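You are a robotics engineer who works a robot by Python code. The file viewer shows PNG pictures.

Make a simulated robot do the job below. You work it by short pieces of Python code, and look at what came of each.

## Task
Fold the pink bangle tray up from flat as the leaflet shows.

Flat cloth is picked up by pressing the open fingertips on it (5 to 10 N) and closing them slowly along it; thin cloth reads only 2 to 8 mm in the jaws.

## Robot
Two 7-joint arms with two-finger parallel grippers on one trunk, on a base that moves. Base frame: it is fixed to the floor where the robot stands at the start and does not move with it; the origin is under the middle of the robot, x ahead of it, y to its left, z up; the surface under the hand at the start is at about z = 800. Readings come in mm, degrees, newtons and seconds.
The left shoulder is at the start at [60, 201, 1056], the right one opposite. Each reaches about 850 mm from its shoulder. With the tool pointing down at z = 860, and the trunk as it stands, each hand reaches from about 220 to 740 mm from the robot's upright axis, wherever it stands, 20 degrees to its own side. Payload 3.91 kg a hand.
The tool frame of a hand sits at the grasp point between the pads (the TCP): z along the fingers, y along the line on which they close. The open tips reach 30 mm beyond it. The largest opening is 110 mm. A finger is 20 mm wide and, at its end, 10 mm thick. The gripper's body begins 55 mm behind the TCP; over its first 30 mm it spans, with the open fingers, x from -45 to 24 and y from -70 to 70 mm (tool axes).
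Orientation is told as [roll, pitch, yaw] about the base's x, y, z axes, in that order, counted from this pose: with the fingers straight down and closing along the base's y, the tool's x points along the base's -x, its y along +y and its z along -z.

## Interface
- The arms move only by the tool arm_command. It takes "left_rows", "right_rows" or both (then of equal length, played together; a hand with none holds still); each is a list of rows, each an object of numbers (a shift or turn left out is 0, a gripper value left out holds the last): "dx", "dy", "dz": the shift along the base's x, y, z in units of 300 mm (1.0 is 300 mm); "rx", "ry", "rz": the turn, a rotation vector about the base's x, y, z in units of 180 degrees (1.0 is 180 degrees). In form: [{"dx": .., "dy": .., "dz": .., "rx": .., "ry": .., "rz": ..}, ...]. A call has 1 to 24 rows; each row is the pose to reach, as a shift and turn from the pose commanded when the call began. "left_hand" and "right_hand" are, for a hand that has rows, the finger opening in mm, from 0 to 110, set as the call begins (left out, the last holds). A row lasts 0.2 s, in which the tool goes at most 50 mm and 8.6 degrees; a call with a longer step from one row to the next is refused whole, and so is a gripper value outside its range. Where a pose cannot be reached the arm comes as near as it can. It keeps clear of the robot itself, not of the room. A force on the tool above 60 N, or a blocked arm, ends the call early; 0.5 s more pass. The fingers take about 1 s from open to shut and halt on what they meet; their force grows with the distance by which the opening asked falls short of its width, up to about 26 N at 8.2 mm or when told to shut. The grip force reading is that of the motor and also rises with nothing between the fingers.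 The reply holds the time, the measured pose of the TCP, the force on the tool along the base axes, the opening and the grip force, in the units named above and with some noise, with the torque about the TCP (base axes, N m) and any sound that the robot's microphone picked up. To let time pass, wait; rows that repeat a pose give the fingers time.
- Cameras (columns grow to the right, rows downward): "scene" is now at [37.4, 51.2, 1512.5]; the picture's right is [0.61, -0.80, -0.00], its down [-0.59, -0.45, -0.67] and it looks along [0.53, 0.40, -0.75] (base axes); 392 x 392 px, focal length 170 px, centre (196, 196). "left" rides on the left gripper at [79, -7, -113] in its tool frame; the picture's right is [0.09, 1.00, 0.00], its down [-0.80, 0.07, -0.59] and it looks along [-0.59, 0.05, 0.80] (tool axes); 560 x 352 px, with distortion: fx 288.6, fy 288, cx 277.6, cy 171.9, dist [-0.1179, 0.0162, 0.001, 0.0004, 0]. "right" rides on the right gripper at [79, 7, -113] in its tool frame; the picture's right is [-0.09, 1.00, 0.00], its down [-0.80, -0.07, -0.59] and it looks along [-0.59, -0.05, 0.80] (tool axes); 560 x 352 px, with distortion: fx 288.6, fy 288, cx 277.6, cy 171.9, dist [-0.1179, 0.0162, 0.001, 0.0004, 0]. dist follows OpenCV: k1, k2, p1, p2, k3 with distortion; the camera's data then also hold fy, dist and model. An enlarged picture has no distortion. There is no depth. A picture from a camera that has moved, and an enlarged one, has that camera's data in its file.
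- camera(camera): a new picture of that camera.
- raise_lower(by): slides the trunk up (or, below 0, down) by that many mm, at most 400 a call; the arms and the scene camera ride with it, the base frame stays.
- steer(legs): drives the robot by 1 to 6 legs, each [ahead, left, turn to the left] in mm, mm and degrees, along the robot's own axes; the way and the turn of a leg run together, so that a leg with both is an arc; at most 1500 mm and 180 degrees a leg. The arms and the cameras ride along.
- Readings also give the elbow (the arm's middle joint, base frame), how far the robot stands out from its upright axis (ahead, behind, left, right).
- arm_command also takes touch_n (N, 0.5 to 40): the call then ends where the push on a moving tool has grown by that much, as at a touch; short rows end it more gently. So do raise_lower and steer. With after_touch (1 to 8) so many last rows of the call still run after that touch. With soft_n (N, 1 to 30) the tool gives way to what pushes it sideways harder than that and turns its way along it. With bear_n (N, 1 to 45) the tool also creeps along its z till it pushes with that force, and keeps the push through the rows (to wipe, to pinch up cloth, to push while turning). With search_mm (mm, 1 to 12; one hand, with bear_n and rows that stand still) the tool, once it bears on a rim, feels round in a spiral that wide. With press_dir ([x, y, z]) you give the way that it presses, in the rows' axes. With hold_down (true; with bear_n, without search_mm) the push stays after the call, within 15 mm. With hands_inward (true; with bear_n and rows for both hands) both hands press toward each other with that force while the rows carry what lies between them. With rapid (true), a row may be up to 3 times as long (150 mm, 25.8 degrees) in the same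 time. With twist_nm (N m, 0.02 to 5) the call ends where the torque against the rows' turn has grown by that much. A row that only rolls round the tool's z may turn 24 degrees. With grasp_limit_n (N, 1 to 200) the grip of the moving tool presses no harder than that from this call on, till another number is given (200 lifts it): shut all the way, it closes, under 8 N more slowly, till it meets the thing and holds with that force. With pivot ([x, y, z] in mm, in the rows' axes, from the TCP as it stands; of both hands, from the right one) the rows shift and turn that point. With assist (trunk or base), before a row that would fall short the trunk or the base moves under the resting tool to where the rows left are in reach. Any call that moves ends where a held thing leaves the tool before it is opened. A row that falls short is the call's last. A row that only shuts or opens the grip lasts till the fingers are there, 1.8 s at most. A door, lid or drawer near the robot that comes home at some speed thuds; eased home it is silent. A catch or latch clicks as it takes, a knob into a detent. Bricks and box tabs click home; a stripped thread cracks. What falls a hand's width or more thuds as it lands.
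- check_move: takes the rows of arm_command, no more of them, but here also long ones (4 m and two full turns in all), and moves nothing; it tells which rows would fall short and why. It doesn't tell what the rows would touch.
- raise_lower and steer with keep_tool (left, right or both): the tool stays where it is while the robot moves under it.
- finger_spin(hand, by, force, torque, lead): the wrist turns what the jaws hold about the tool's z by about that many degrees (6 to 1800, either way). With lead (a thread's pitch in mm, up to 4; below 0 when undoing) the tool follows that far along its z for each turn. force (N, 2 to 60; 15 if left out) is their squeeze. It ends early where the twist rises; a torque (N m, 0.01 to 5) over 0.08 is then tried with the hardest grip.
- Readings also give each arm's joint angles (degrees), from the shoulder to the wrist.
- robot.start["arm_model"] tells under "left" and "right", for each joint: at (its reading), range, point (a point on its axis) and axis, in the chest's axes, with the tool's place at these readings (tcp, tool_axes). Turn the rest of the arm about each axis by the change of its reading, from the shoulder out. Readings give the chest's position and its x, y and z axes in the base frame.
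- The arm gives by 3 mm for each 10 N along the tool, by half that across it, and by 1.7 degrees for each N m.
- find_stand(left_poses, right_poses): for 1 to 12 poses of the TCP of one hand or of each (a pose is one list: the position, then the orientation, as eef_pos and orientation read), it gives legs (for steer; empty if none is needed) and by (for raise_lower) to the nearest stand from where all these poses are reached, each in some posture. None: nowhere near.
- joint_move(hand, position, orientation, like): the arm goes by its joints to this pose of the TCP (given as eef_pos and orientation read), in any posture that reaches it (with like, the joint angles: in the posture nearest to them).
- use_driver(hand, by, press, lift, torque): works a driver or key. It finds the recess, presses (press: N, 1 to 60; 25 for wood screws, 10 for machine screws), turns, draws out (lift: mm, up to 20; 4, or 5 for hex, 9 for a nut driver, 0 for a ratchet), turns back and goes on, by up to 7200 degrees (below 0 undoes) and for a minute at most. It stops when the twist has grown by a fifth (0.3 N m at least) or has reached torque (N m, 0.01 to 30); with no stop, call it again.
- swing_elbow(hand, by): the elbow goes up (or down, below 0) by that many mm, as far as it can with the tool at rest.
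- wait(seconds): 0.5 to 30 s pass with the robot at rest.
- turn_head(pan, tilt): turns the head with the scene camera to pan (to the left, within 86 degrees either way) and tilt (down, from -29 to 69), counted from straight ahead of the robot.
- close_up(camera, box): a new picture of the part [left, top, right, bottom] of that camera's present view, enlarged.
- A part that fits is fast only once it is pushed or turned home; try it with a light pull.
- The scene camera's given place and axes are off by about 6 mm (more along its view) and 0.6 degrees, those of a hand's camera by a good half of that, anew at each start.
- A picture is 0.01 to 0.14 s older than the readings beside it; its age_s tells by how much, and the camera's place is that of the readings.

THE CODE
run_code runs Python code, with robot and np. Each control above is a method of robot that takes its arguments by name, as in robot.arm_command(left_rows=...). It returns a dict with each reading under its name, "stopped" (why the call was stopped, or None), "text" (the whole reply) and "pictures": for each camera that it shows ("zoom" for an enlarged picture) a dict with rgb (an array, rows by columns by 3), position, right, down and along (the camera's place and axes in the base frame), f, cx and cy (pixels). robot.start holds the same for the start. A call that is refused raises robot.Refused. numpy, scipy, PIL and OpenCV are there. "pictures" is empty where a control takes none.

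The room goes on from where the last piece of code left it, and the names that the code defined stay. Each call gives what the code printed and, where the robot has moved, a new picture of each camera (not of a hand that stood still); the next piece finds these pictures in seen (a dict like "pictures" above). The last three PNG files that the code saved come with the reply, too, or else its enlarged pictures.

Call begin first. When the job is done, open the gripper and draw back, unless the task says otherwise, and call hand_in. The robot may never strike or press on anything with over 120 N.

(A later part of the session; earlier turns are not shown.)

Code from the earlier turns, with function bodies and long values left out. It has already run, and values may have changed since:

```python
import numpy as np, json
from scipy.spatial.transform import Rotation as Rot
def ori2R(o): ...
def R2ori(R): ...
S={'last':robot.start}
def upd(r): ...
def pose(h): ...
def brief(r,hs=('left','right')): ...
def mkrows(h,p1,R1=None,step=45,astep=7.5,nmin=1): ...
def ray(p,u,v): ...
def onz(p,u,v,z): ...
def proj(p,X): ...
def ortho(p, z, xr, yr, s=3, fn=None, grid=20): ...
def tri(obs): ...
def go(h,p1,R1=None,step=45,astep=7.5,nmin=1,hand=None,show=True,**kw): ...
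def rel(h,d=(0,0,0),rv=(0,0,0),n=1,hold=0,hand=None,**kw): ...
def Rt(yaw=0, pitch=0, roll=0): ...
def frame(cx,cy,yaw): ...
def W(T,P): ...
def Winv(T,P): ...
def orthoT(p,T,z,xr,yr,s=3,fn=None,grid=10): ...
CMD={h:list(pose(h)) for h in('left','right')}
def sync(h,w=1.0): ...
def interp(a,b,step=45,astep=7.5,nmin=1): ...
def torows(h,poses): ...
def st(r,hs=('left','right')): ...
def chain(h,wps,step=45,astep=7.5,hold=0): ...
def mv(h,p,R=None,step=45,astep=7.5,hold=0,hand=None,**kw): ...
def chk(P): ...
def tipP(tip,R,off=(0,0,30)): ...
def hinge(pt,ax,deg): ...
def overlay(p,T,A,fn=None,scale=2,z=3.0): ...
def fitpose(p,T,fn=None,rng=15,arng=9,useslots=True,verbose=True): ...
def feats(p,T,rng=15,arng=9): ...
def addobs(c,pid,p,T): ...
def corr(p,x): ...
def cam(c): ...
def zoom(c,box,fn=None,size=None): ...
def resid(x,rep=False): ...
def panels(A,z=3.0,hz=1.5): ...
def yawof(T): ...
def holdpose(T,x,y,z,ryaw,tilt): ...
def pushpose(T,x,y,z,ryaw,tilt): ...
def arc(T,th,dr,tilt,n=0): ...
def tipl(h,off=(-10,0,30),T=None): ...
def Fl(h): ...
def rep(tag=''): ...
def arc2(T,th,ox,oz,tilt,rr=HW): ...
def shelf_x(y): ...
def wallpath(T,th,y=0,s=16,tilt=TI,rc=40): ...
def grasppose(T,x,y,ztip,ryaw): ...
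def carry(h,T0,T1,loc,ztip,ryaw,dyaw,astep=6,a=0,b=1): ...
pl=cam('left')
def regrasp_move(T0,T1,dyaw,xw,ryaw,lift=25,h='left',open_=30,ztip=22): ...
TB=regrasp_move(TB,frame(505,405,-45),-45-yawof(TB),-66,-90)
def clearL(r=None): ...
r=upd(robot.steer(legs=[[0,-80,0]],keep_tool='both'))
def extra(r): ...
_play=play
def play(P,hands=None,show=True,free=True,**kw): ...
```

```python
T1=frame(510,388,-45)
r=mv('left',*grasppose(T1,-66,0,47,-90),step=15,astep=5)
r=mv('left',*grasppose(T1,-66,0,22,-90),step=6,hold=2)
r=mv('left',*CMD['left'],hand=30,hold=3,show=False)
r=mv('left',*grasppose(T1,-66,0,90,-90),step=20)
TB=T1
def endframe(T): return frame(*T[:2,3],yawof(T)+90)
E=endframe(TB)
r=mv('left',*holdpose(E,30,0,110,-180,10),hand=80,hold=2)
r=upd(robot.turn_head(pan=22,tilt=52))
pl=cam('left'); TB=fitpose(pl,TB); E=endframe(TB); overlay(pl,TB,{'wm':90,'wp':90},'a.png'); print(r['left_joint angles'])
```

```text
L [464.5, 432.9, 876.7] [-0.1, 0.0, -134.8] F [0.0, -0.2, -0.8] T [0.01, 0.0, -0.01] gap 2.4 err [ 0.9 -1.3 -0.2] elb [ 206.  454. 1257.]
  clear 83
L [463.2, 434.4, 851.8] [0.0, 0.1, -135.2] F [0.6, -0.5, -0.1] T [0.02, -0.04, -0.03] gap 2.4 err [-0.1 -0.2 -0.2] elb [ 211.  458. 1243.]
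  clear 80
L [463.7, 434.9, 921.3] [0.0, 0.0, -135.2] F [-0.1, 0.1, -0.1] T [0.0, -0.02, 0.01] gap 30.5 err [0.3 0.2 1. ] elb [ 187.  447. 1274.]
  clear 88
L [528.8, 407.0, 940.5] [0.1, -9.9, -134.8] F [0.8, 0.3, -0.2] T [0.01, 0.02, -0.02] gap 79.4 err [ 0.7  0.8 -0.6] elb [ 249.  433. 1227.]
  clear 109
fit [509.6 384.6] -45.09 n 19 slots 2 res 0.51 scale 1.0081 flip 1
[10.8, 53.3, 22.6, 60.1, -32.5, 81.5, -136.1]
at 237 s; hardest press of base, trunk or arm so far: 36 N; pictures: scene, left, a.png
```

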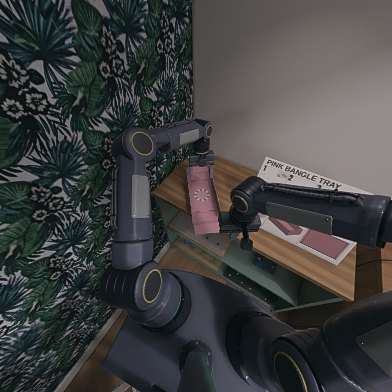

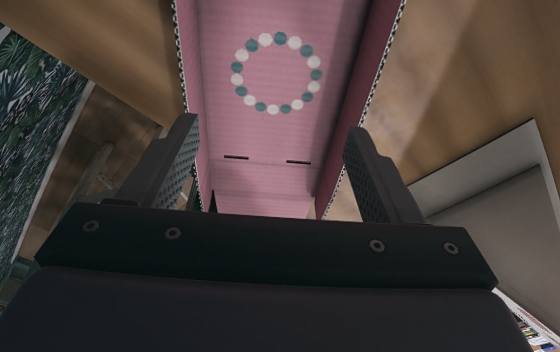

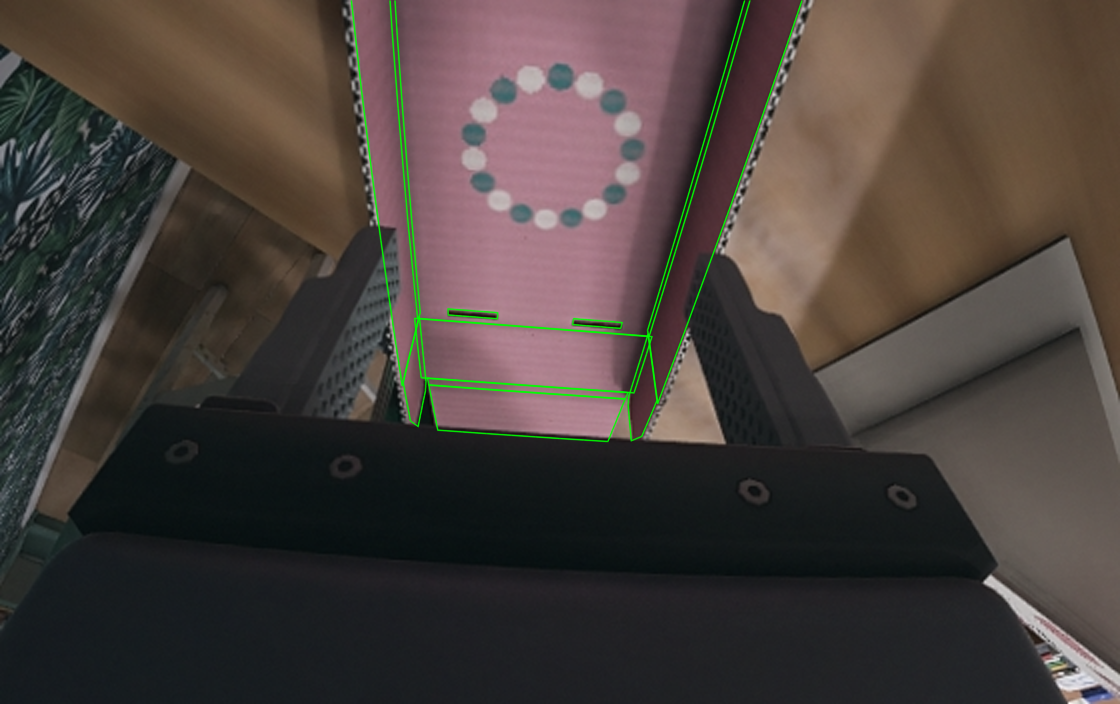

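```python
def hold_on(E,x=30,tilt=10,depth=-5.5):
    mv('left',*holdpose(E,x,0,12,-180,tilt),step=25,show=False)
    return mv('left',*holdpose(E,x,0,depth,-180,tilt),step=3,hold=2,free=False)
hold_on(E)
ET=15
def earpose(E,sg,th,z=16,r=42,gap=0):
    t=np.radians(th); d=np.array([-np.cos(t),-sg*np.sin(t)]); n=np.array([-np.sin(t),sg*np.cos(t)])
    c=np.array([-104.6,sg*66.1])+r*d+(1.5+gap+10*abs(n[0])+10*abs(n[1]))*n
    return pushpose(E,c[0]+10,c[1],z,0,ET)
def Fl(h): return np.array(S['last'][h+'_ft_force'])@E[:3,:3]
def rep(tag=''):
    print(tag,'tipR',tipl('right',T=E).round(1),'FR',Fl('right').round(1),'| tipL',tipl('left',(10,0,30),T=E).round(1),'FL',Fl('left').round(1))
sg=1
wps=[earpose(E,sg,0,90,gap=12),earpose(E,sg,0,16,gap=12)]
print(chk({'right':wps+[earpose(E,sg,t) for t in range(0,150,15)]}))
print(chk({'right':[earpose(E,-1,0,90,gap=12)]+[earpose(E,-1,t) for t in range(0,150,15)]}))
r=mv('right',*wps[0],hold=2)
overlay(cam('right'),TB,{'wm':90,'wp':90},'a.png');
```

```text
L [527.7, 402.5, 833.9] [0.0, -9.7, -134.8] F [-3.4, -1.1, 16.1] T [0.05, 0.11, 0.01] gap 79.8 err [ 0.1 -0.   8.1] elb [ 272.  438. 1178.]
  clear 106
every row is in reach
every row is in reach
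R [337.4, 337.3, 916.3] [0.1, -15.1, 44.7] F [0.8, -0.7, -0.8] T [0.02, -0.03, -0.02] gap 0.0 err [ 0.1 -1.5 -0.1] elb [ 294.   41. 1296.]
at 242 s; hardest press of base, trunk or arm so far: 36 N; pictures: scene, right, left, a.png
```

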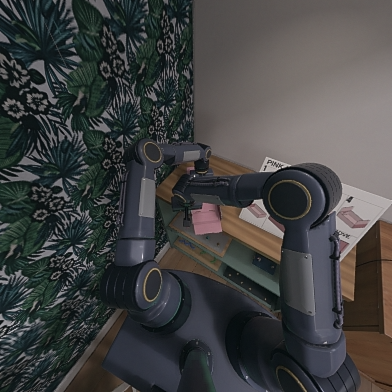

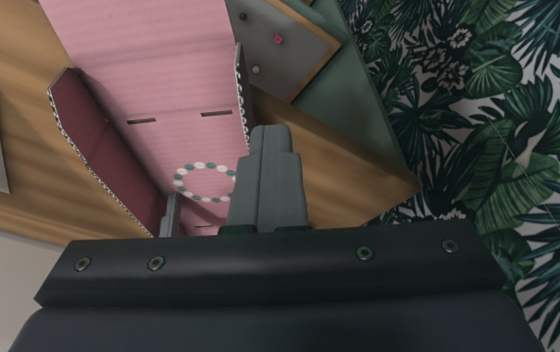

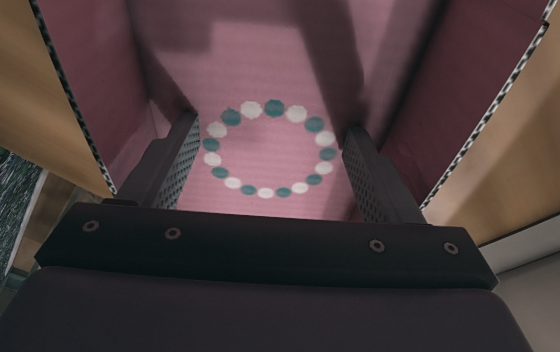

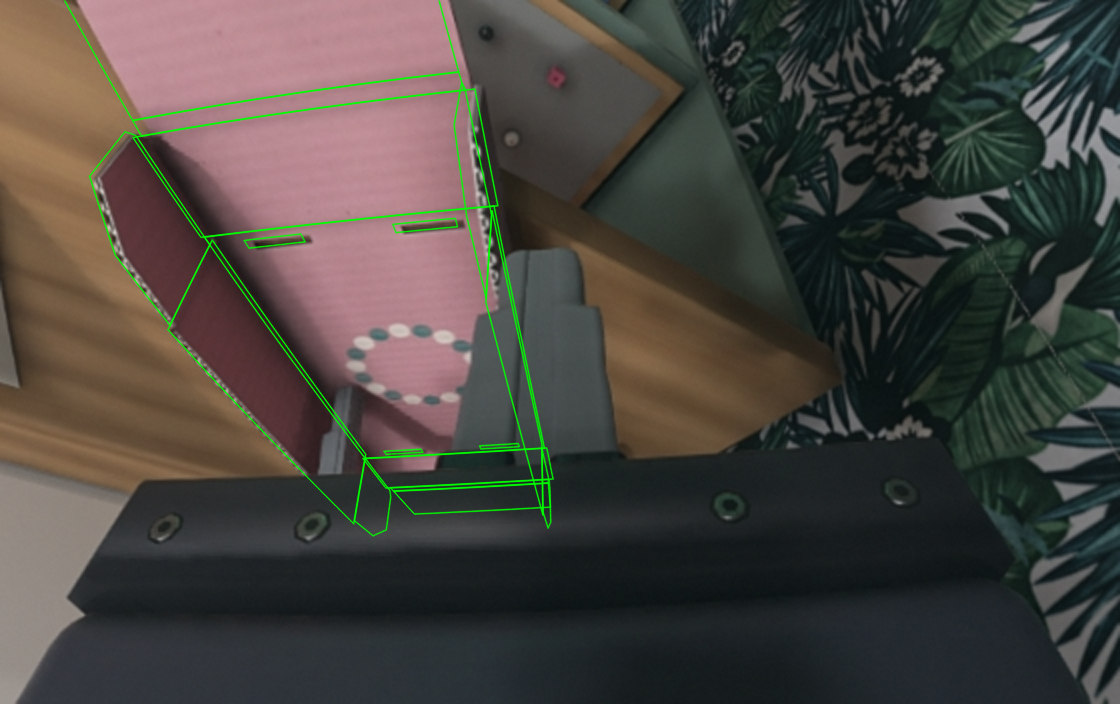

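```python
T=fitpose(cam('right'),TB)
print(Winv(E,T[:3,3]))
TB=frame(*(0.7*T[:2,3]+0.3*TB[:2,3]),(yawof(T)+yawof(TB))/2); E=endframe(TB)
r=mv('right',*earpose(E,sg,0,16,gap=10),step=20,hold=1,show=False); rep()
for a,b in((0,20),(20,50),(50,90),(90,120),(120,137)):
    r=play({'right':[earpose(E,sg,t) for t in np.linspace(a,b,6)]+[earpose(E,sg,b)]*2},free=False,show=False); rep(b)
    if np.linalg.norm(Fl('right'))>8: break
overlay(cam('right'),TB,{'wm':90,'wp':90,'emm':135},'a.png')
r=play({'right':[earpose(E,sg,t) for t in (130,120,110,100,90,80,70)]},free=False,show=False); rep()
r=mv('right',*pushpose(E,-150,10,110,0,5),hold=2)
pr=cam('right'); overlay(pr,TB,{'wm':90,'wp':90,'emm':90},'b.png'); T=fitpose(pr,TB)
```

```text
fit [508.6 387.9] -45.07 n 5 slots 2 res 0.28 scale 1.0036 flip 1
[1.663 3.044 0.   ]
 tipR [-137.9   88.6   16.1] FR [ 1.  -1.3 -0.7] | tipL [29.3 -2.2  2.6] FL [-4.   1.3 15. ]
20 tipR [-139.9   65.7   15.5] FR [0.4 0.6 0.2] | tipL [29.3 -2.2  2.6] FL [-3.4  1.4 15.2]
50 tipR [-135.6   45.    16.5] FR [-0.4  0.2  0.7] | tipL [29.3 -2.2  2.6] FL [-3.   1.9 14.8]
90 tipR [-108.2   24.6   14.9] FR [-0.4  1.1 -0.4] | tipL [29.3 -2.2  2.6] FL [-1.9  2.  15.1]
120 tipR [-89.3  23.1  17.5] FR [-0.6  0.1 -0.2] | tipL [29.3 -2.2  2.6] FL [-3.3  1.1 15.4]
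137 tipR [-76.6  26.8  16.3] FR [-0.9 -0.4  0.1] | tipL [29.4 -2.3  2.6] FL [-2.4  1.8 15.1]
 tipR [-123.7   31.7   16.7] FR [0.4 0.2 0.1] | tipL [29.4 -2.3  2.6] FL [-3.   0.8 15.6]
R [386.6, 277.0, 941.5] [-0.1, -5.2, 45.2] F [-1.0, 0.1, -0.2] T [-0.02, 0.0, -0.02] gap 0.0 err [-0.1 -1.7  1.9] elb [ 331.   -5. 1296.]
no fit
at 255 s; hardest press of base, trunk or arm so far: 36 N; pictures: scene, right, a.png, b.png
```

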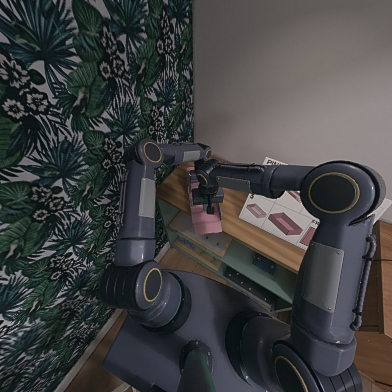

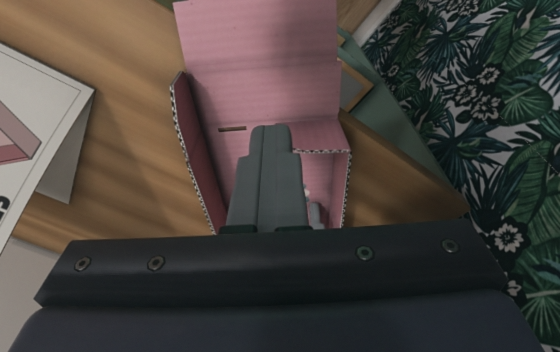

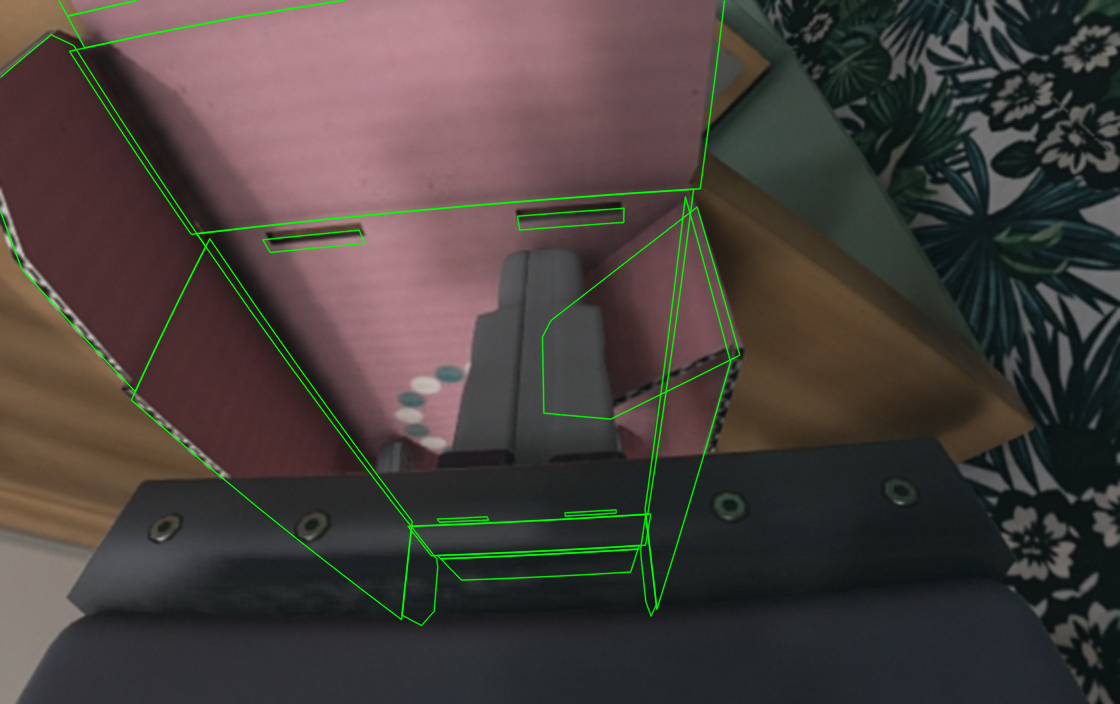

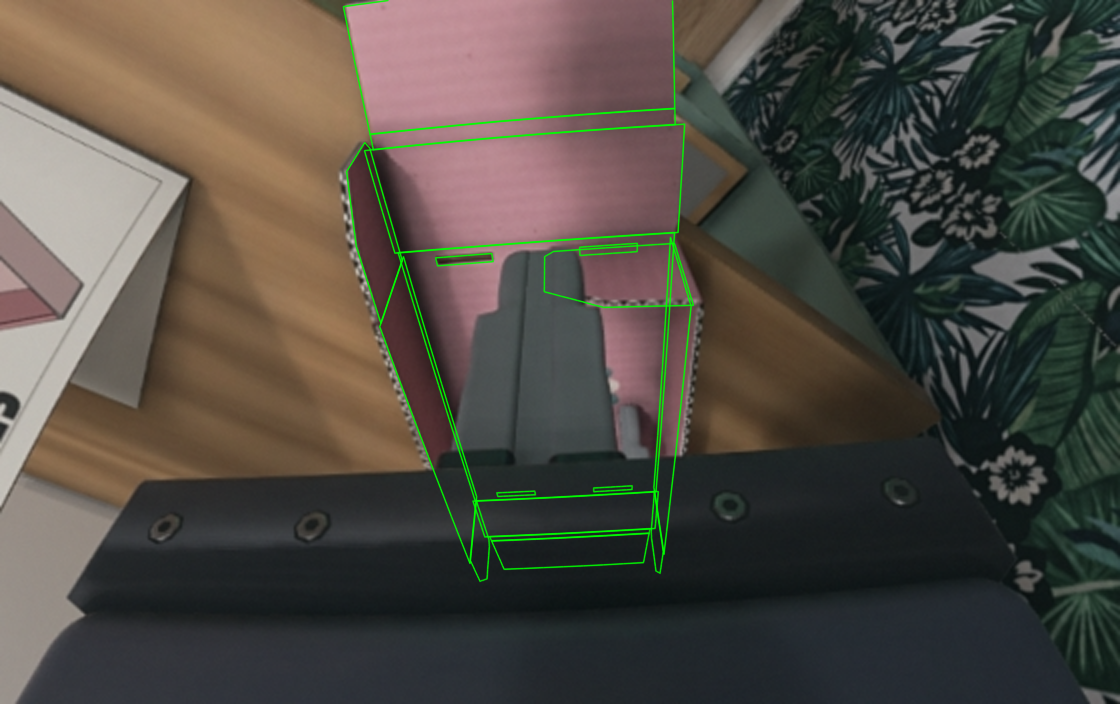

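```python
def fold_ear(E,sg,top=138):
    r=mv('right',*earpose(E,sg,0,95,gap=12),show=False)
    r=mv('right',*earpose(E,sg,0,16,gap=10),step=20,hold=1,show=False); rep()
    assert np.linalg.norm(Fl('right'))<3
    for a,b in((0,50),(50,100),(100,top)):
        r=play({'right':[earpose(E,sg,t) for t in np.linspace(a,b,9)]+[earpose(E,sg,b)]*2},free=False,show=False); rep(b)
        assert np.linalg.norm(Fl('right'))<8
    r=play({'right':[earpose(E,sg,t) for t in (130,120,110,100,90,80,70)]},free=False,show=False)
    r=mv('right',*earpose(E,sg,70,95),step=30,show=False)
fold_ear(E,-1)
r=mv('right',*pushpose(E,-110,0,150,0,0),hold=2,hand=80); robot.wait(seconds=0.5)
pr=cam('right'); overlay(pr,TB,{'wm':90,'wp':90,'emm':90,'epm':90},'b.png')
orthoT(pr,E,50,[-180,-40],[-90,90],5,'a.png');
```

```text
tipR [-137.5  -87.6   14.8] FR [ 0.6  0.6 -0.6] | tipL [29.5 -2.4  2.6] FL [-1.8  1.8 15.9]
50 tipR [-132.9  -45.5   15.7] FR [ 1.  -1.1  0.6] | tipL [29.5 -2.4  2.6] FL [-1.8  1.3 15.2]
100 tipR [-100.4  -20.7   14.8] FR [-0.7 -0.3 -0.7] | tipL [29.5 -2.4  2.6] FL [-2.8  0.8 15.1]
138 tipR [-75.7 -26.2  16. ] FR [-0.6  0.4  0.4] | tipL [29.5 -2.4  2.6] FL [-2.5  0.4 15. ]
R [422.3, 300.5, 979.7] [-0.2, 0.0, 44.8] F [0.6, 0.7, 0.4] T [-0.02, 0.01, 0.0] gap 79.5 err [-1.2 -1.3 -0.2] elb [ 347.   12. 1276.]
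at 270 s; hardest press of base, trunk or arm so far: 36 N; pictures: scene, right, b.png, a.png
```

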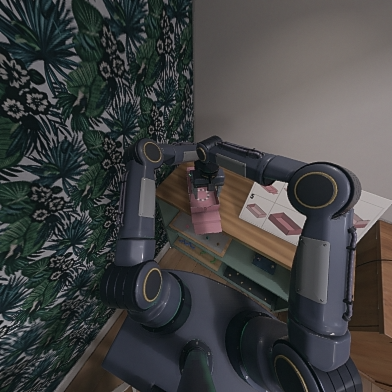

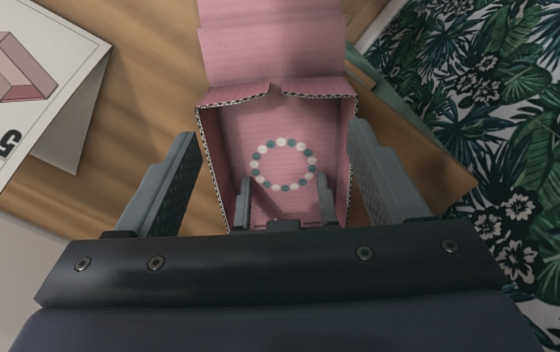

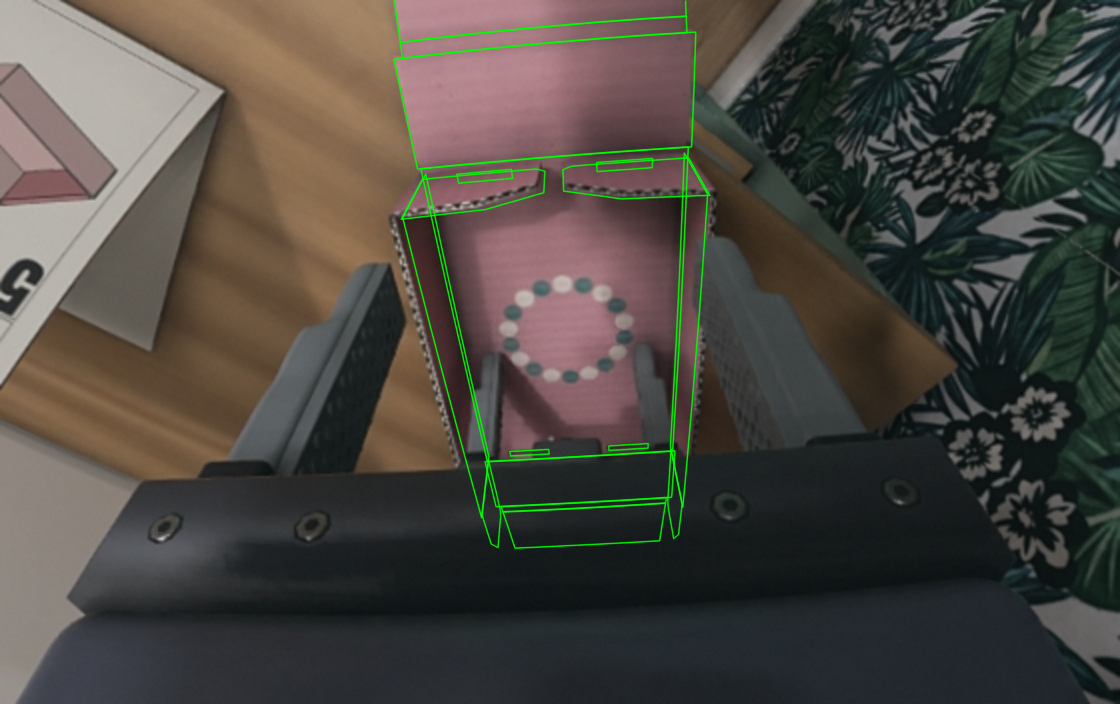

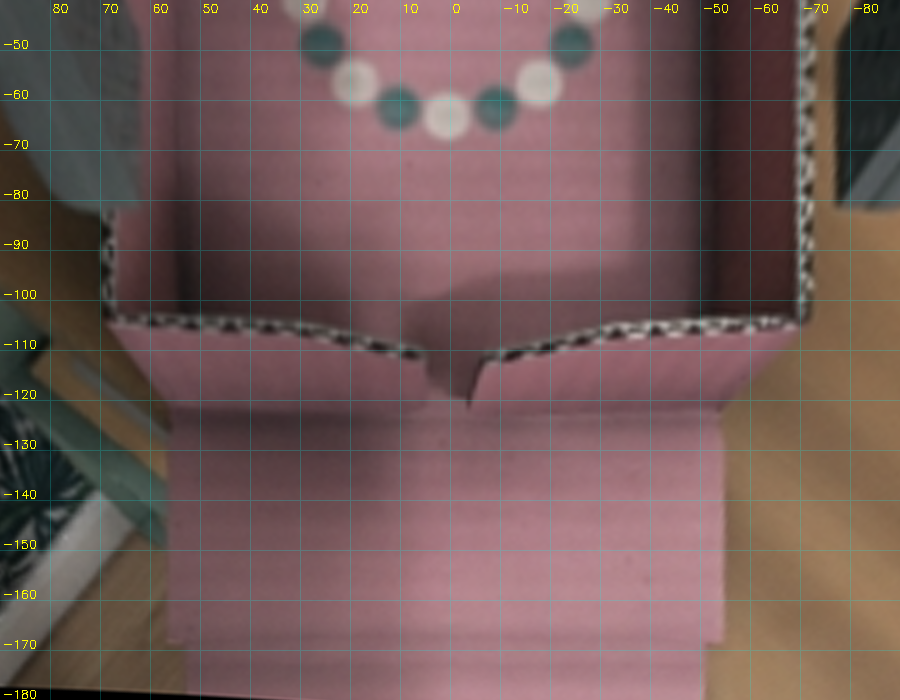

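```python
PARKR=([330,60,1020],Rt(30,0))
def half_turn(T0,target=(510,388),mid=(468,402),lift=25,ztip=22,xw=-66.5,ryaw=-90,dyaw=180):
    h='left'
    r=mv(h,*grasppose(T0,xw,0,80,ryaw),hand=30,hold=2)
    r=mv(h,*grasppose(T0,xw,0,ztip,ryaw),step=15,hold=1,show=False)
    assert np.linalg.norm(r['left_ft_force'])<3
    r=mv(h,*CMD[h],hand=0,hold=4,grasp_limit_n=15,show=False); print('gap',r[h+'_finger_gap'],r[h+'_gripper_force'])
    assert 1<r[h+'_finger_gap']<5
    r=mv(h,*grasppose(T0,xw,0,ztip+lift,ryaw),step=8,show=False)
    Tm=frame(*mid,yawof(T0))
    r=mv(h,*grasppose(Tm,xw,0,ztip+lift,ryaw),step=15)
    r=play({h:carry(h,Tm,Tm,(xw,0),ztip+lift,ryaw,dyaw)})
    assert r['stopped'] is None
    T1=frame(*target,yawof(T0)+dyaw)
    r=mv(h,*grasppose(T1,xw,0,ztip+lift,ryaw),step=15,show=False)
    r=mv(h,*grasppose(T1,xw,0,ztip,ryaw),step=6,hold=2)
    r=mv(h,*CMD[h],hand=30,hold=3,show=False)
    r=mv(h,*grasppose(T1,xw,0,110,ryaw),step=20)
    return frame(*target,yawof(T0)+dyaw-180)
r=mv('right',*PARKR,hand=0)
r=mv('left',*holdpose(E,30,0,20,-180,10),step=8,show=False)
r=mv('left',*holdpose(E,30,0,90,-180,10),step=25,hold=2)
TB=fitpose(cam('left'),TB)
TB=half_turn(TB)
```

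```text
R [330.3, 57.6, 1018.5] [0.3, 0.0, 30.2] F [-0.3, 0.0, 0.3] T [-0.02, 0.01, 0.01] gap 0.3 err [ 0.2 -1.8 -1.1] elb [ 237. -199. 1372.]
L [525.9, 405.3, 922.4] [-0.1, -10.0, -135.1] F [0.2, 0.5, 0.5] T [0.0, 0.01, -0.02] gap 79.6 err [-0.7  0.3  0.8] elb [ 251.  432. 1224.]
  clear 110
fit [510.9 387.7] -45.35 n 19 slots 2 res 0.37 scale 0.9981 flip 1
L [463.7, 434.1, 911.4] [0.2, -0.1, -135.1] F [-0.1, 0.7, 0.1] T [0.0, 0.0, 0.0] gap 39.9 err [-0.3 -0.7  1. ] elb [ 192.  449. 1271.]
  clear 87
gap 2.6 16.1
L [421.7, 448.5, 878.2] [-0.1, -0.1, -135.5] F [0.3, -0.7, -0.7] T [0.03, 0.06, -0.02] gap 2.4 err [ 0.3 -0.6  0.9] elb [ 174.  457. 1274.]
  clear 76
L [515.6, 355.4, 876.8] [0.1, 0.0, 44.9] F [0.8, -0.5, -0.3] T [-0.01, 0.0, -0.01] gap 2.4 err [ 0.6  0.5 -0.2] elb [ 274.  315. 1276.]
  clear 229
L [557.8, 340.1, 852.8] [0.2, 0.0, 44.6] F [-0.9, 0.0, 3.8] T [0.04, -0.01, -0.02] gap 2.4 err [ 1.1 -0.6  0.8] elb [ 302.  303. 1236.]
  clear 245
L [557.3, 340.0, 939.6] [0.2, 0.0, 44.6] F [0.0, 0.2, 0.0] T [0.01, -0.02, 0.02] gap 30.9 err [ 0.4 -0.5 -0.3] elb [ 273.  301. 1280.]
  clear 243
at 296 s; hardest press of base, trunk or arm so far: 36 N; pictures: scene, right, left
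```

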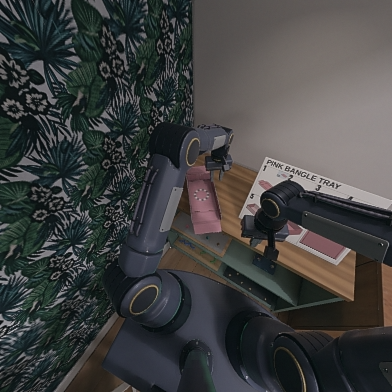

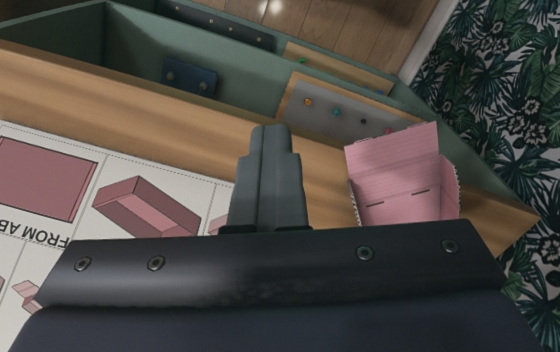

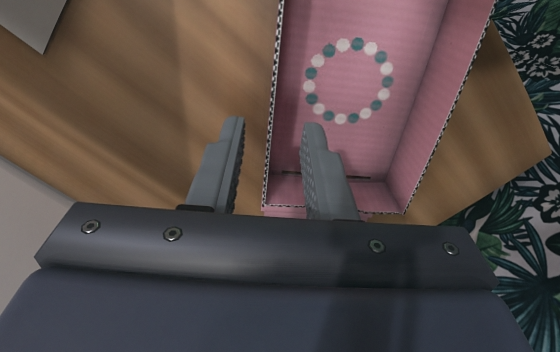

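```python
TB=fitpose(cam('left'),TB); E=endframe(TB)
def left_to_hold(E,x=30,tilt=10,op=80):
    y0=yawof(E)
    P=chain('left',[(W(E,[20,-20,150]),Rt(y0-90)),holdpose(E,x,0,110,-180,tilt)],astep=8,hold=2)
    return play({'left':P},{'left':op})
r=left_to_hold(E)
Tl=fitpose(cam('left'),TB); E=endframe(Tl)
hold_on(E)
r=mv('right',*earpose(E,1,0,95,gap=12),hold=2)
pr=cam('right'); Tr=fitpose(pr,Tl)
TB=frame(*(0.7*Tr[:2,3]+0.3*Tl[:2,3]),(yawof(Tr)+yawof(Tl))/2); E=endframe(TB)
overlay(pr,TB,{'wm':90,'wp':90,'emp':90,'epp':90},'a.png');
```

```text
fit [511.7 385.4] -45.27 n 18 slots 1 res 0.41 scale 1.0017 flip 0
L [529.7, 404.4, 940.3] [-0.1, -10.1, -135.3] F [0.8, 0.1, 0.0] T [-0.01, 0.0, 0.02] gap 79.7 err [ 0.   0.9 -0.7] elb [ 253.  426. 1233.]
  clear 116
fit [509.2 388.5] -45.32 n 19 slots 2 res 0.36 scale 1.0021 flip 0
L [527.1, 406.1, 833.8] [0.1, -9.8, -135.2] F [-3.7, -0.3, 19.5] T [0.04, 0.0, -0.03] gap 79.6 err [-0.2 -0.2  8. ] elb [ 275.  433. 1185.]
  clear 112
R [336.3, 346.4, 921.9] [-0.2, -15.0, 44.7] F [0.5, -0.2, 0.4] T [0.01, 0.04, -0.01] gap 0.3 err [-0.3  1.9  0.4] elb [ 301.   44. 1286.]
fit [507.9 388.6] -45.25 n 7 slots 2 res 0.4 scale 0.9944 flip 0
at 308 s; hardest press of base, trunk or arm so far: 36 N; pictures: scene, right, left, a.png
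```

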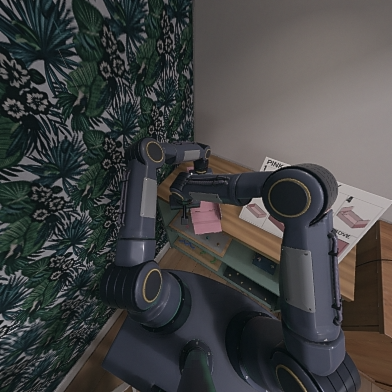

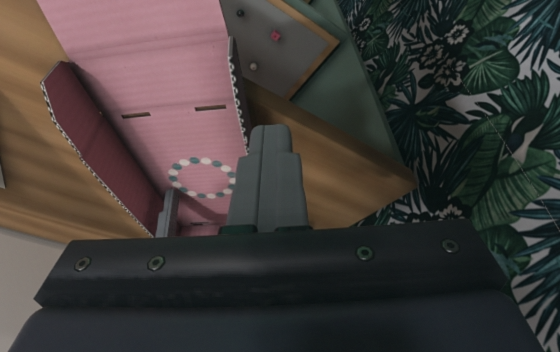

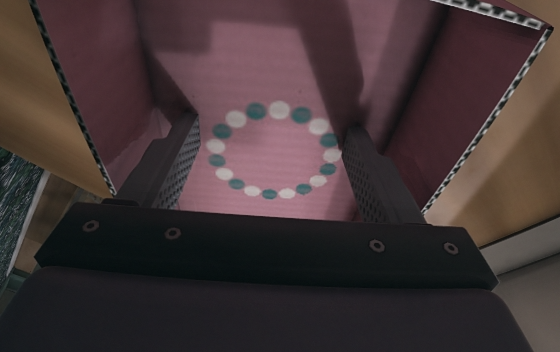

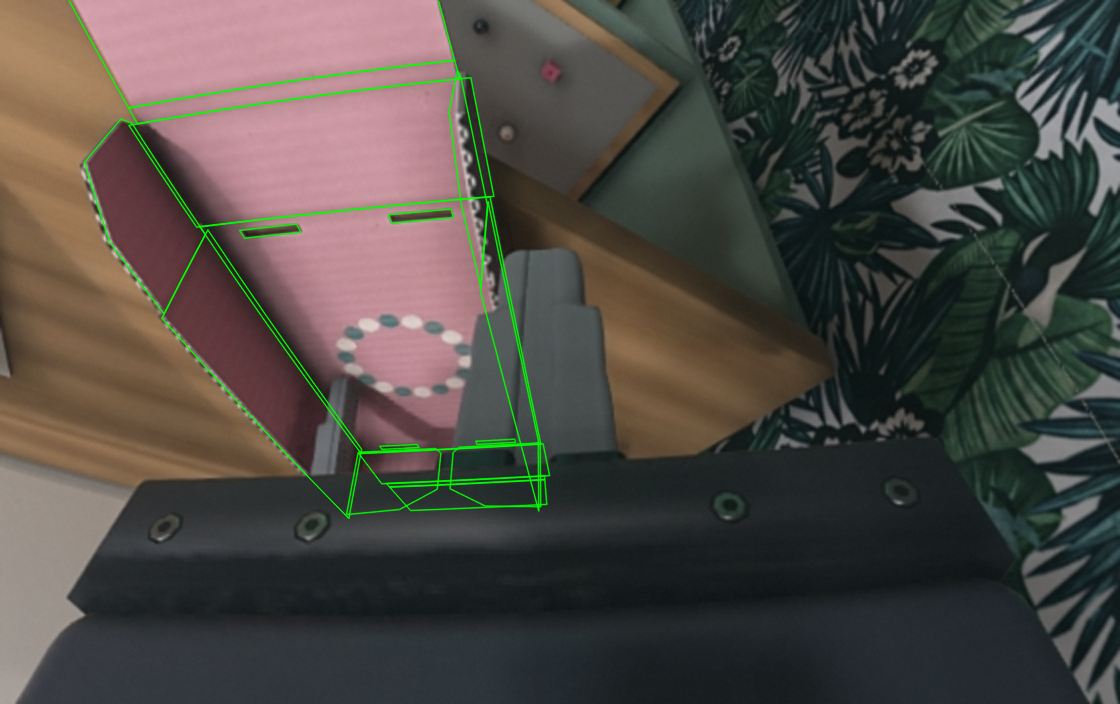

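```python
fold_ear(E,1,140); fold_ear(E,-1,140)
r=mv('right',*pushpose(E,-110,0,150,0,0),hold=2,hand=80); robot.wait(seconds=0.5)
pr=cam('right'); fitpose(pr,TB)
AA={'wm':90,'wp':90,'emp':90,'epp':90,'emm':90,'epm':90}
overlay(pr,TB,AA,'b.png')
orthoT(pr,E,52,[-180,-40],[-90,90],5,'a.png');
```

```text
tipR [-135.3   87.8   17.9] FR [-0.2 -1.3 -0.4] | tipL [30.5 -0.9  2.5] FL [-2.2  2.5 18.4]
50 tipR [-133.9   44.6   16.6] FR [-0.5  1.3 -0.7] | tipL [30.6 -1.   2.5] FL [-1.9  2.3 19.2]
100 tipR [-100.9   23.1   16.4] FR [-0.9  0.8 -0.1] | tipL [30.6 -1.   2.5] FL [-2.8  1.5 19.8]
140 tipR [-74.4  26.8  16.8] FR [-1.1 -0.3 -0.8] | tipL [30.6 -1.   2.5] FL [-2.7  2.  19.4]
 tipR [-138.8  -87.5   15.6] FR [-0.1  0.1  0.2] | tipL [30.7 -1.   2.5] FL [-2.7  3.2 20.5]
50 tipR [-132.2  -44.1   16.4] FR [ 1.1 -1.   0.9] | tipL [30.7 -1.   2.5] FL [-2.8  2.5 19.7]
100 tipR [-99.6 -22.9  16.2] FR [-0.6 -0.  -0.5] | tipL [30.8 -1.1  2.5] FL [-2.8  1.8 19.4]
140 tipR [-71.7 -27.2  17.8] FR [-0.8 -0.1  0.3] | tipL [30.8 -1.1  2.5] FL [-2.3  1.9 19.9]
R [424.0, 304.9, 980.9] [0.2, 0.0, 44.8] F [-0.1, 0.6, -0.2] T [0.02, 0.03, 0.02] gap 79.8 err [0.8 0.6 0.7] elb [ 350.   11. 1269.]
fit [510.3 385.9] -45.45 n 7 slots 0 res 0.35 scale 0.9951 flip 0
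at 334 s; hardest press of base, trunk or arm so far: 36 N; pictures: scene, right, b.png, a.png
```

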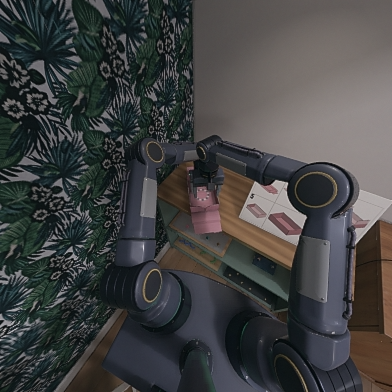

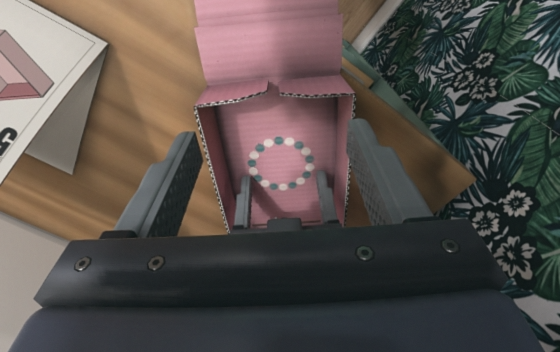

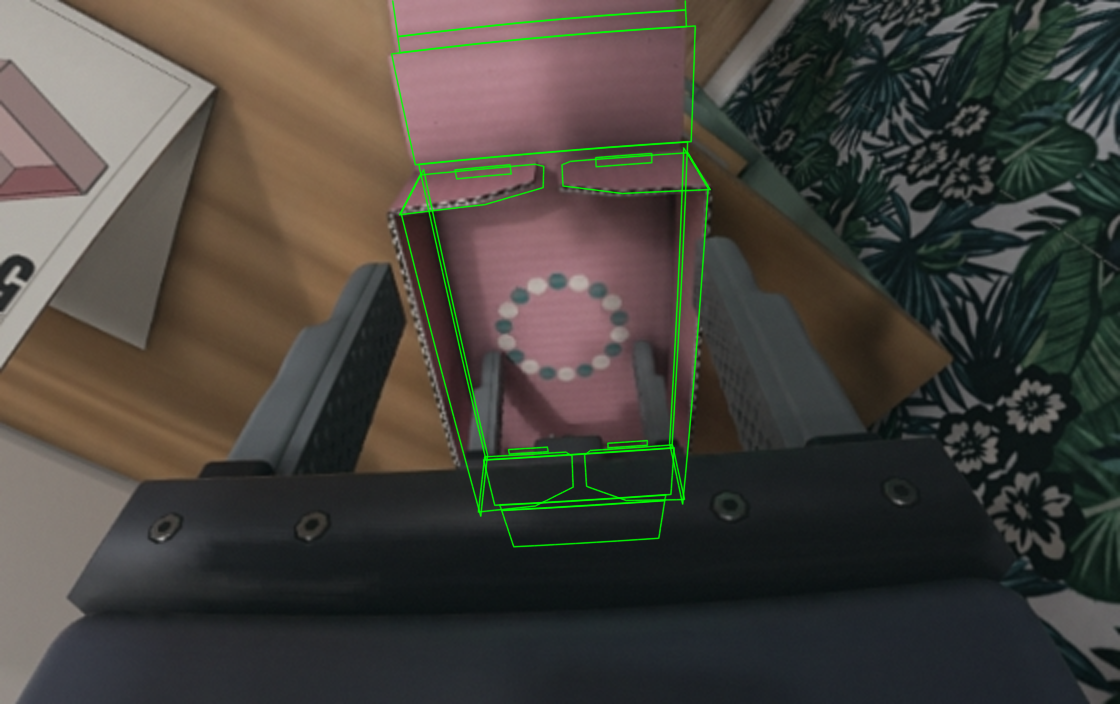

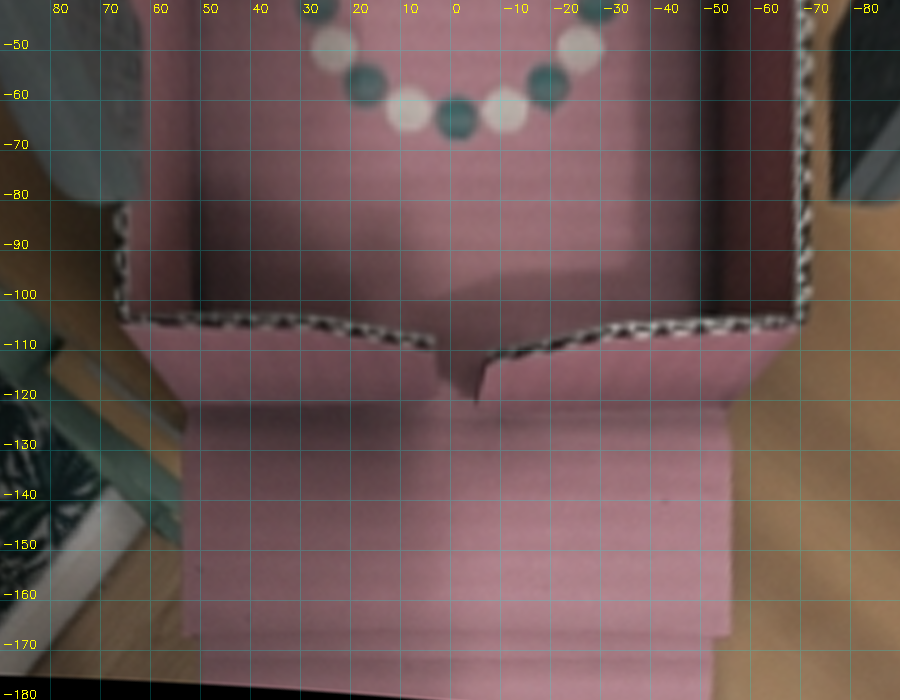

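```python
CE=108.0;HE=109.7
def endpath(E,th,s=16,tilt=30):
    t=np.radians(th); ti=np.radians(tilt)
    if th<=90-tilt:
        ex,ez=-(CE+HE*np.cos(t)+1.5*np.sin(t)),1.5+HE*np.sin(t)-1.5*np.cos(t)
        return pushpose(E,ex+s*np.sin(ti),0,ez-s*np.cos(ti),0,tilt)
    rr=HE-s
    return pushpose(E,-(CE+rr*np.cos(t)+1.5*np.sin(t)),0,1.5+rr*np.sin(t)-1.5*np.cos(t),0,tilt)
wps=[pushpose(E,-200,0,100,0,15),pushpose(E,-230,0,30,0,30),pushpose(E,-223,0,-14,0,30)]
print(chk({'right':wps+[endpath(E,t) for t in range(0,110,10)]}))
```

```text
every row is in reach
at 334 s; hardest press of base, trunk or arm so far: 36 N; pictures: scene
```

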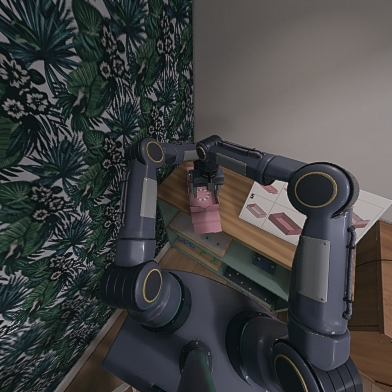

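```python
r=play({'right':chain('right',wps[:2],step=30,hold=2)},{'right':0})
r=mv('right',*wps[2],step=10,hold=2); rep()
overlay(cam('right'),TB,AA,'a.png')
r=play({'right':chain('right',[endpath(E,0)],step=4,hold=1)},free=False,show=False); rep(0)
for a,b in((0,8),(8,16),(16,30),(30,45),(45,60)):
    r=play({'right':[endpath(E,t) for t in np.linspace(a,b,5)[1:]]+[endpath(E,b)]*3},free=False,show=False); rep(b)
    if np.linalg.norm(Fl('right'))>9: break
overlay(cam('right'),TB,{**AA,'nm':b},'b.png',z=0);
```

```text
R [327.8, 207.9, 851.8] [-0.1, -30.0, 44.7] F [0.3, 0.7, 0.3] T [0.01, 0.02, -0.03] gap 0.0 err [-0.2 -1.6  0.6] elb [ 238.   39. 1325.]
R [331.7, 216.4, 807.6] [-0.1, -30.0, 44.6] F [0.9, 0.9, 0.6] T [0.02, 0.01, 0.03] gap 0.0 err [-1.   1.   0.5] elb [ 282.   63. 1285.]
 tipR [-222.9    1.8  -13.4] FR [1.3 0.  0.6] | tipL [30.8 -1.2  2.5] FL [-2.3  2.1 20. ]
0 tipR [-209.1   -0.5  -14.8] FR [-0.2 -0.5 -0.8] | tipL [30.8 -1.2  2.5] FL [-2.1  2.5 18.9]
8 tipR [-209.3   -0.6    0.5] FR [-2.  -1.1  0.3] | tipL [31.5 -0.7  1.7] FL [-1.9  2.2 19.4]
16 tipR [-206.6    2.    14.3] FR [-2.4 -0.  -0.7] | tipL [31.5 -0.7  1.7] FL [-1.9  2.4 18.8]
30 tipR [-196.     1.8   40.7] FR [-1.6  0.1 -0.1] | tipL [31.5 -0.6  1.7] FL [-2.5  1.9 20. ]
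45 tipR [-178.6    0.7   64.2] FR [-0.8 -1.3 -0.5] | tipL [31.6 -0.7  1.7] FL [-1.8  1.5 18.5]
60 tipR [-157.    -0.5   82. ] FR [-1.8 -0.4 -0.3] | tipL [31.6 -0.7  1.7] FL [-2.1  1.6 19.3]
at 348 s; hardest press of base, trunk or arm so far: 36 N; pictures: scene, right, a.png, b.png
```

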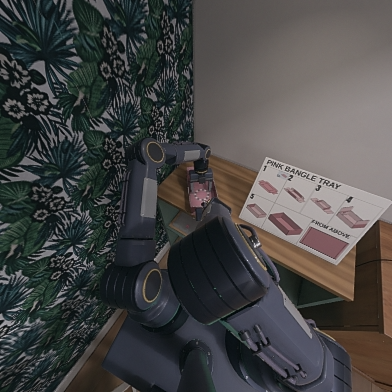

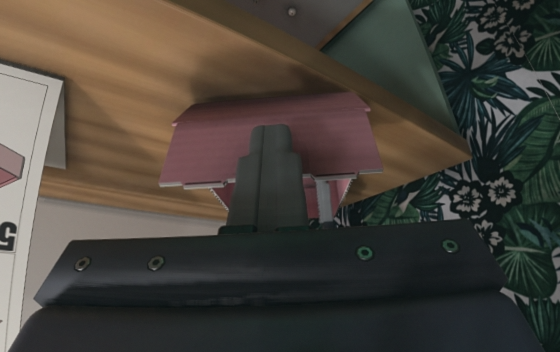

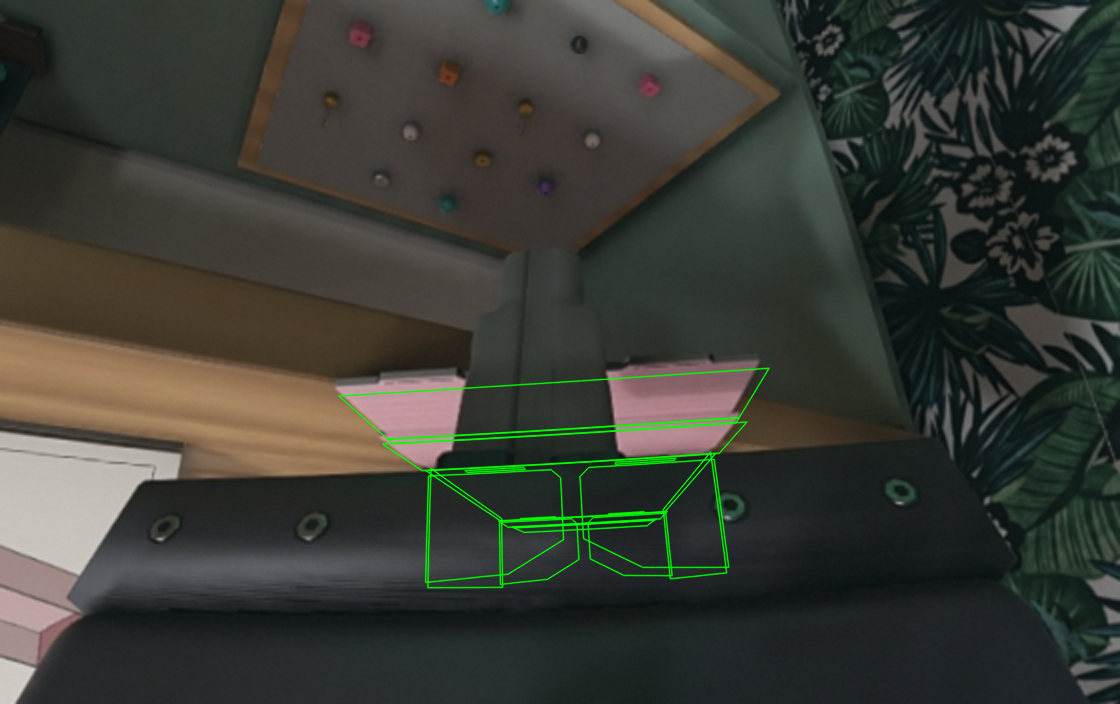

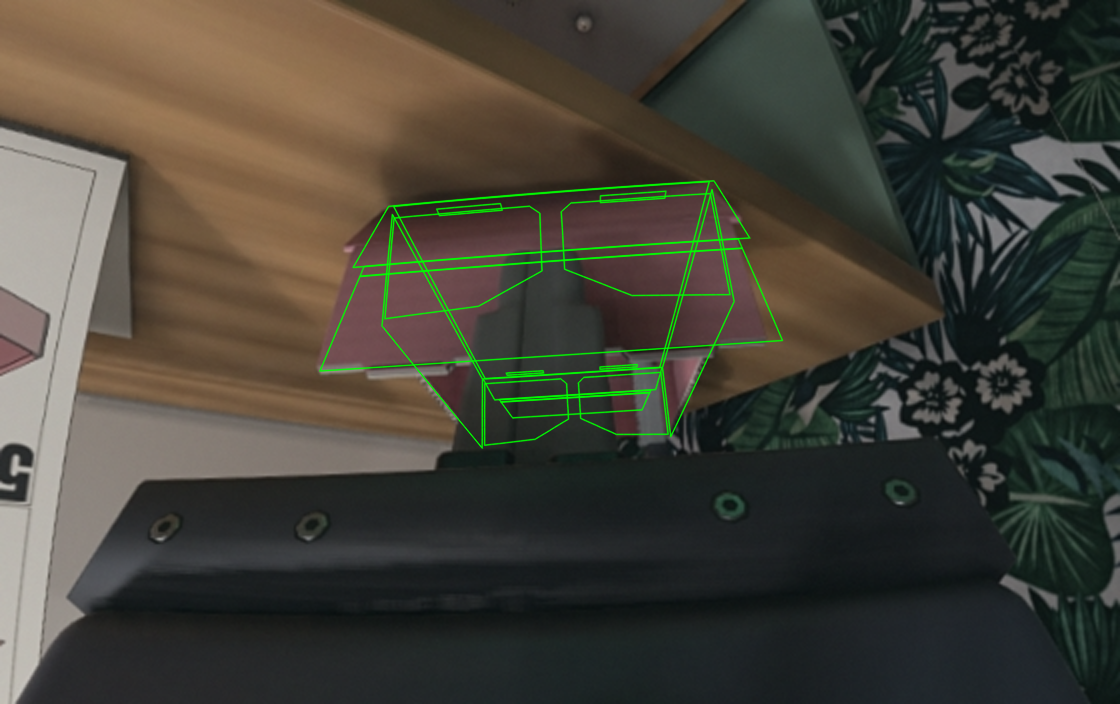

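```python
for a,b in((60,75),(75,90)):
    r=play({'right':[endpath(E,t) for t in np.linspace(a,b,5)[1:]]+[endpath(E,b)]*3},free=False,show=False); rep(b)
overlay(cam('right'),TB,{**AA,'nm':78,'sm':12,'fm':12},'a.png',z=0)
for x_,z_ in((-117,75),(-121,55),(-120,42),(-116,42),(-113,42),(-110,42),(-108,42),(-106,42)):
    r=mv('right',*pushpose(E,x_,0,z_,0,30),step=6,hold=3,free=False,show=False); rep((x_,z_))
    if Fl('right')[0]<-6.5: break
overlay(cam('right'),TB,{**AA,'nm':90},'b.png',z=0)
zoom('scene',[165,160,245,240],'c.png',900);
```

```text
75 tipR [-134.     1.6   91.8] FR [-1.1 -0.4  0.4] | tipL [31.6 -0.7  1.7] FL [-1.   1.6 18.9]
90 tipR [-109.5   -0.9   94.9] FR [-0.9  0.1 -0.4] | tipL [31.6 -0.7  1.7] FL [-1.8  1.3 19.3]
(-117, 75) tipR [-115.9    0.6   73.3] FR [-0.4  0.3  0.6] | tipL [31.6 -0.7  1.7] FL [-1.6  1.7 20. ]
(-121, 55) tipR [-121.     1.2   59.2] FR [-4.4  0.7 11. ] | tipL [31.7 -0.6  1.8] FL [-0.6  0.6 17.8]
(-120, 42) tipR [-118.7    1.4   42.2] FR [-1.3  0.1  0.5] | tipL [31.7 -0.7  1.7] FL [-2.   0.8 18.4]
(-116, 42) tipR [-116.9    0.6   41.8] FR [-2.  -0.4 -0.3] | tipL [31.7 -0.7  1.7] FL [-2.1  1.8 18.7]
(-113, 42) tipR [-112.2   -0.4   41.5] FR [-2.  -0.  -0.1] | tipL [31.7 -0.7  1.7] FL [-1.   0.7 19.3]
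(-110, 42) tipR [-109.3   -0.1   41.7] FR [-1.2 -0.4 -0.5] | tipL [31.7 -0.7  1.7] FL [-1.1  1.2 19. ]
(-108, 42) tipR [-107.2    0.    42.4] FR [-2.  -0.3  0. ] | tipL [31.7 -0.7  1.7] FL [-0.9  1.2 19.6]
(-106, 42) tipR [-106.9    1.9   41.8] FR [-2.6  0.9  0.5] | tipL [31.8 -0.7  1.8] FL [-1.7  1.3 19.6]
at 360 s; hardest press of base, trunk or arm so far: 36 N; pictures: scene, right, a.png, b.png, c.png
```

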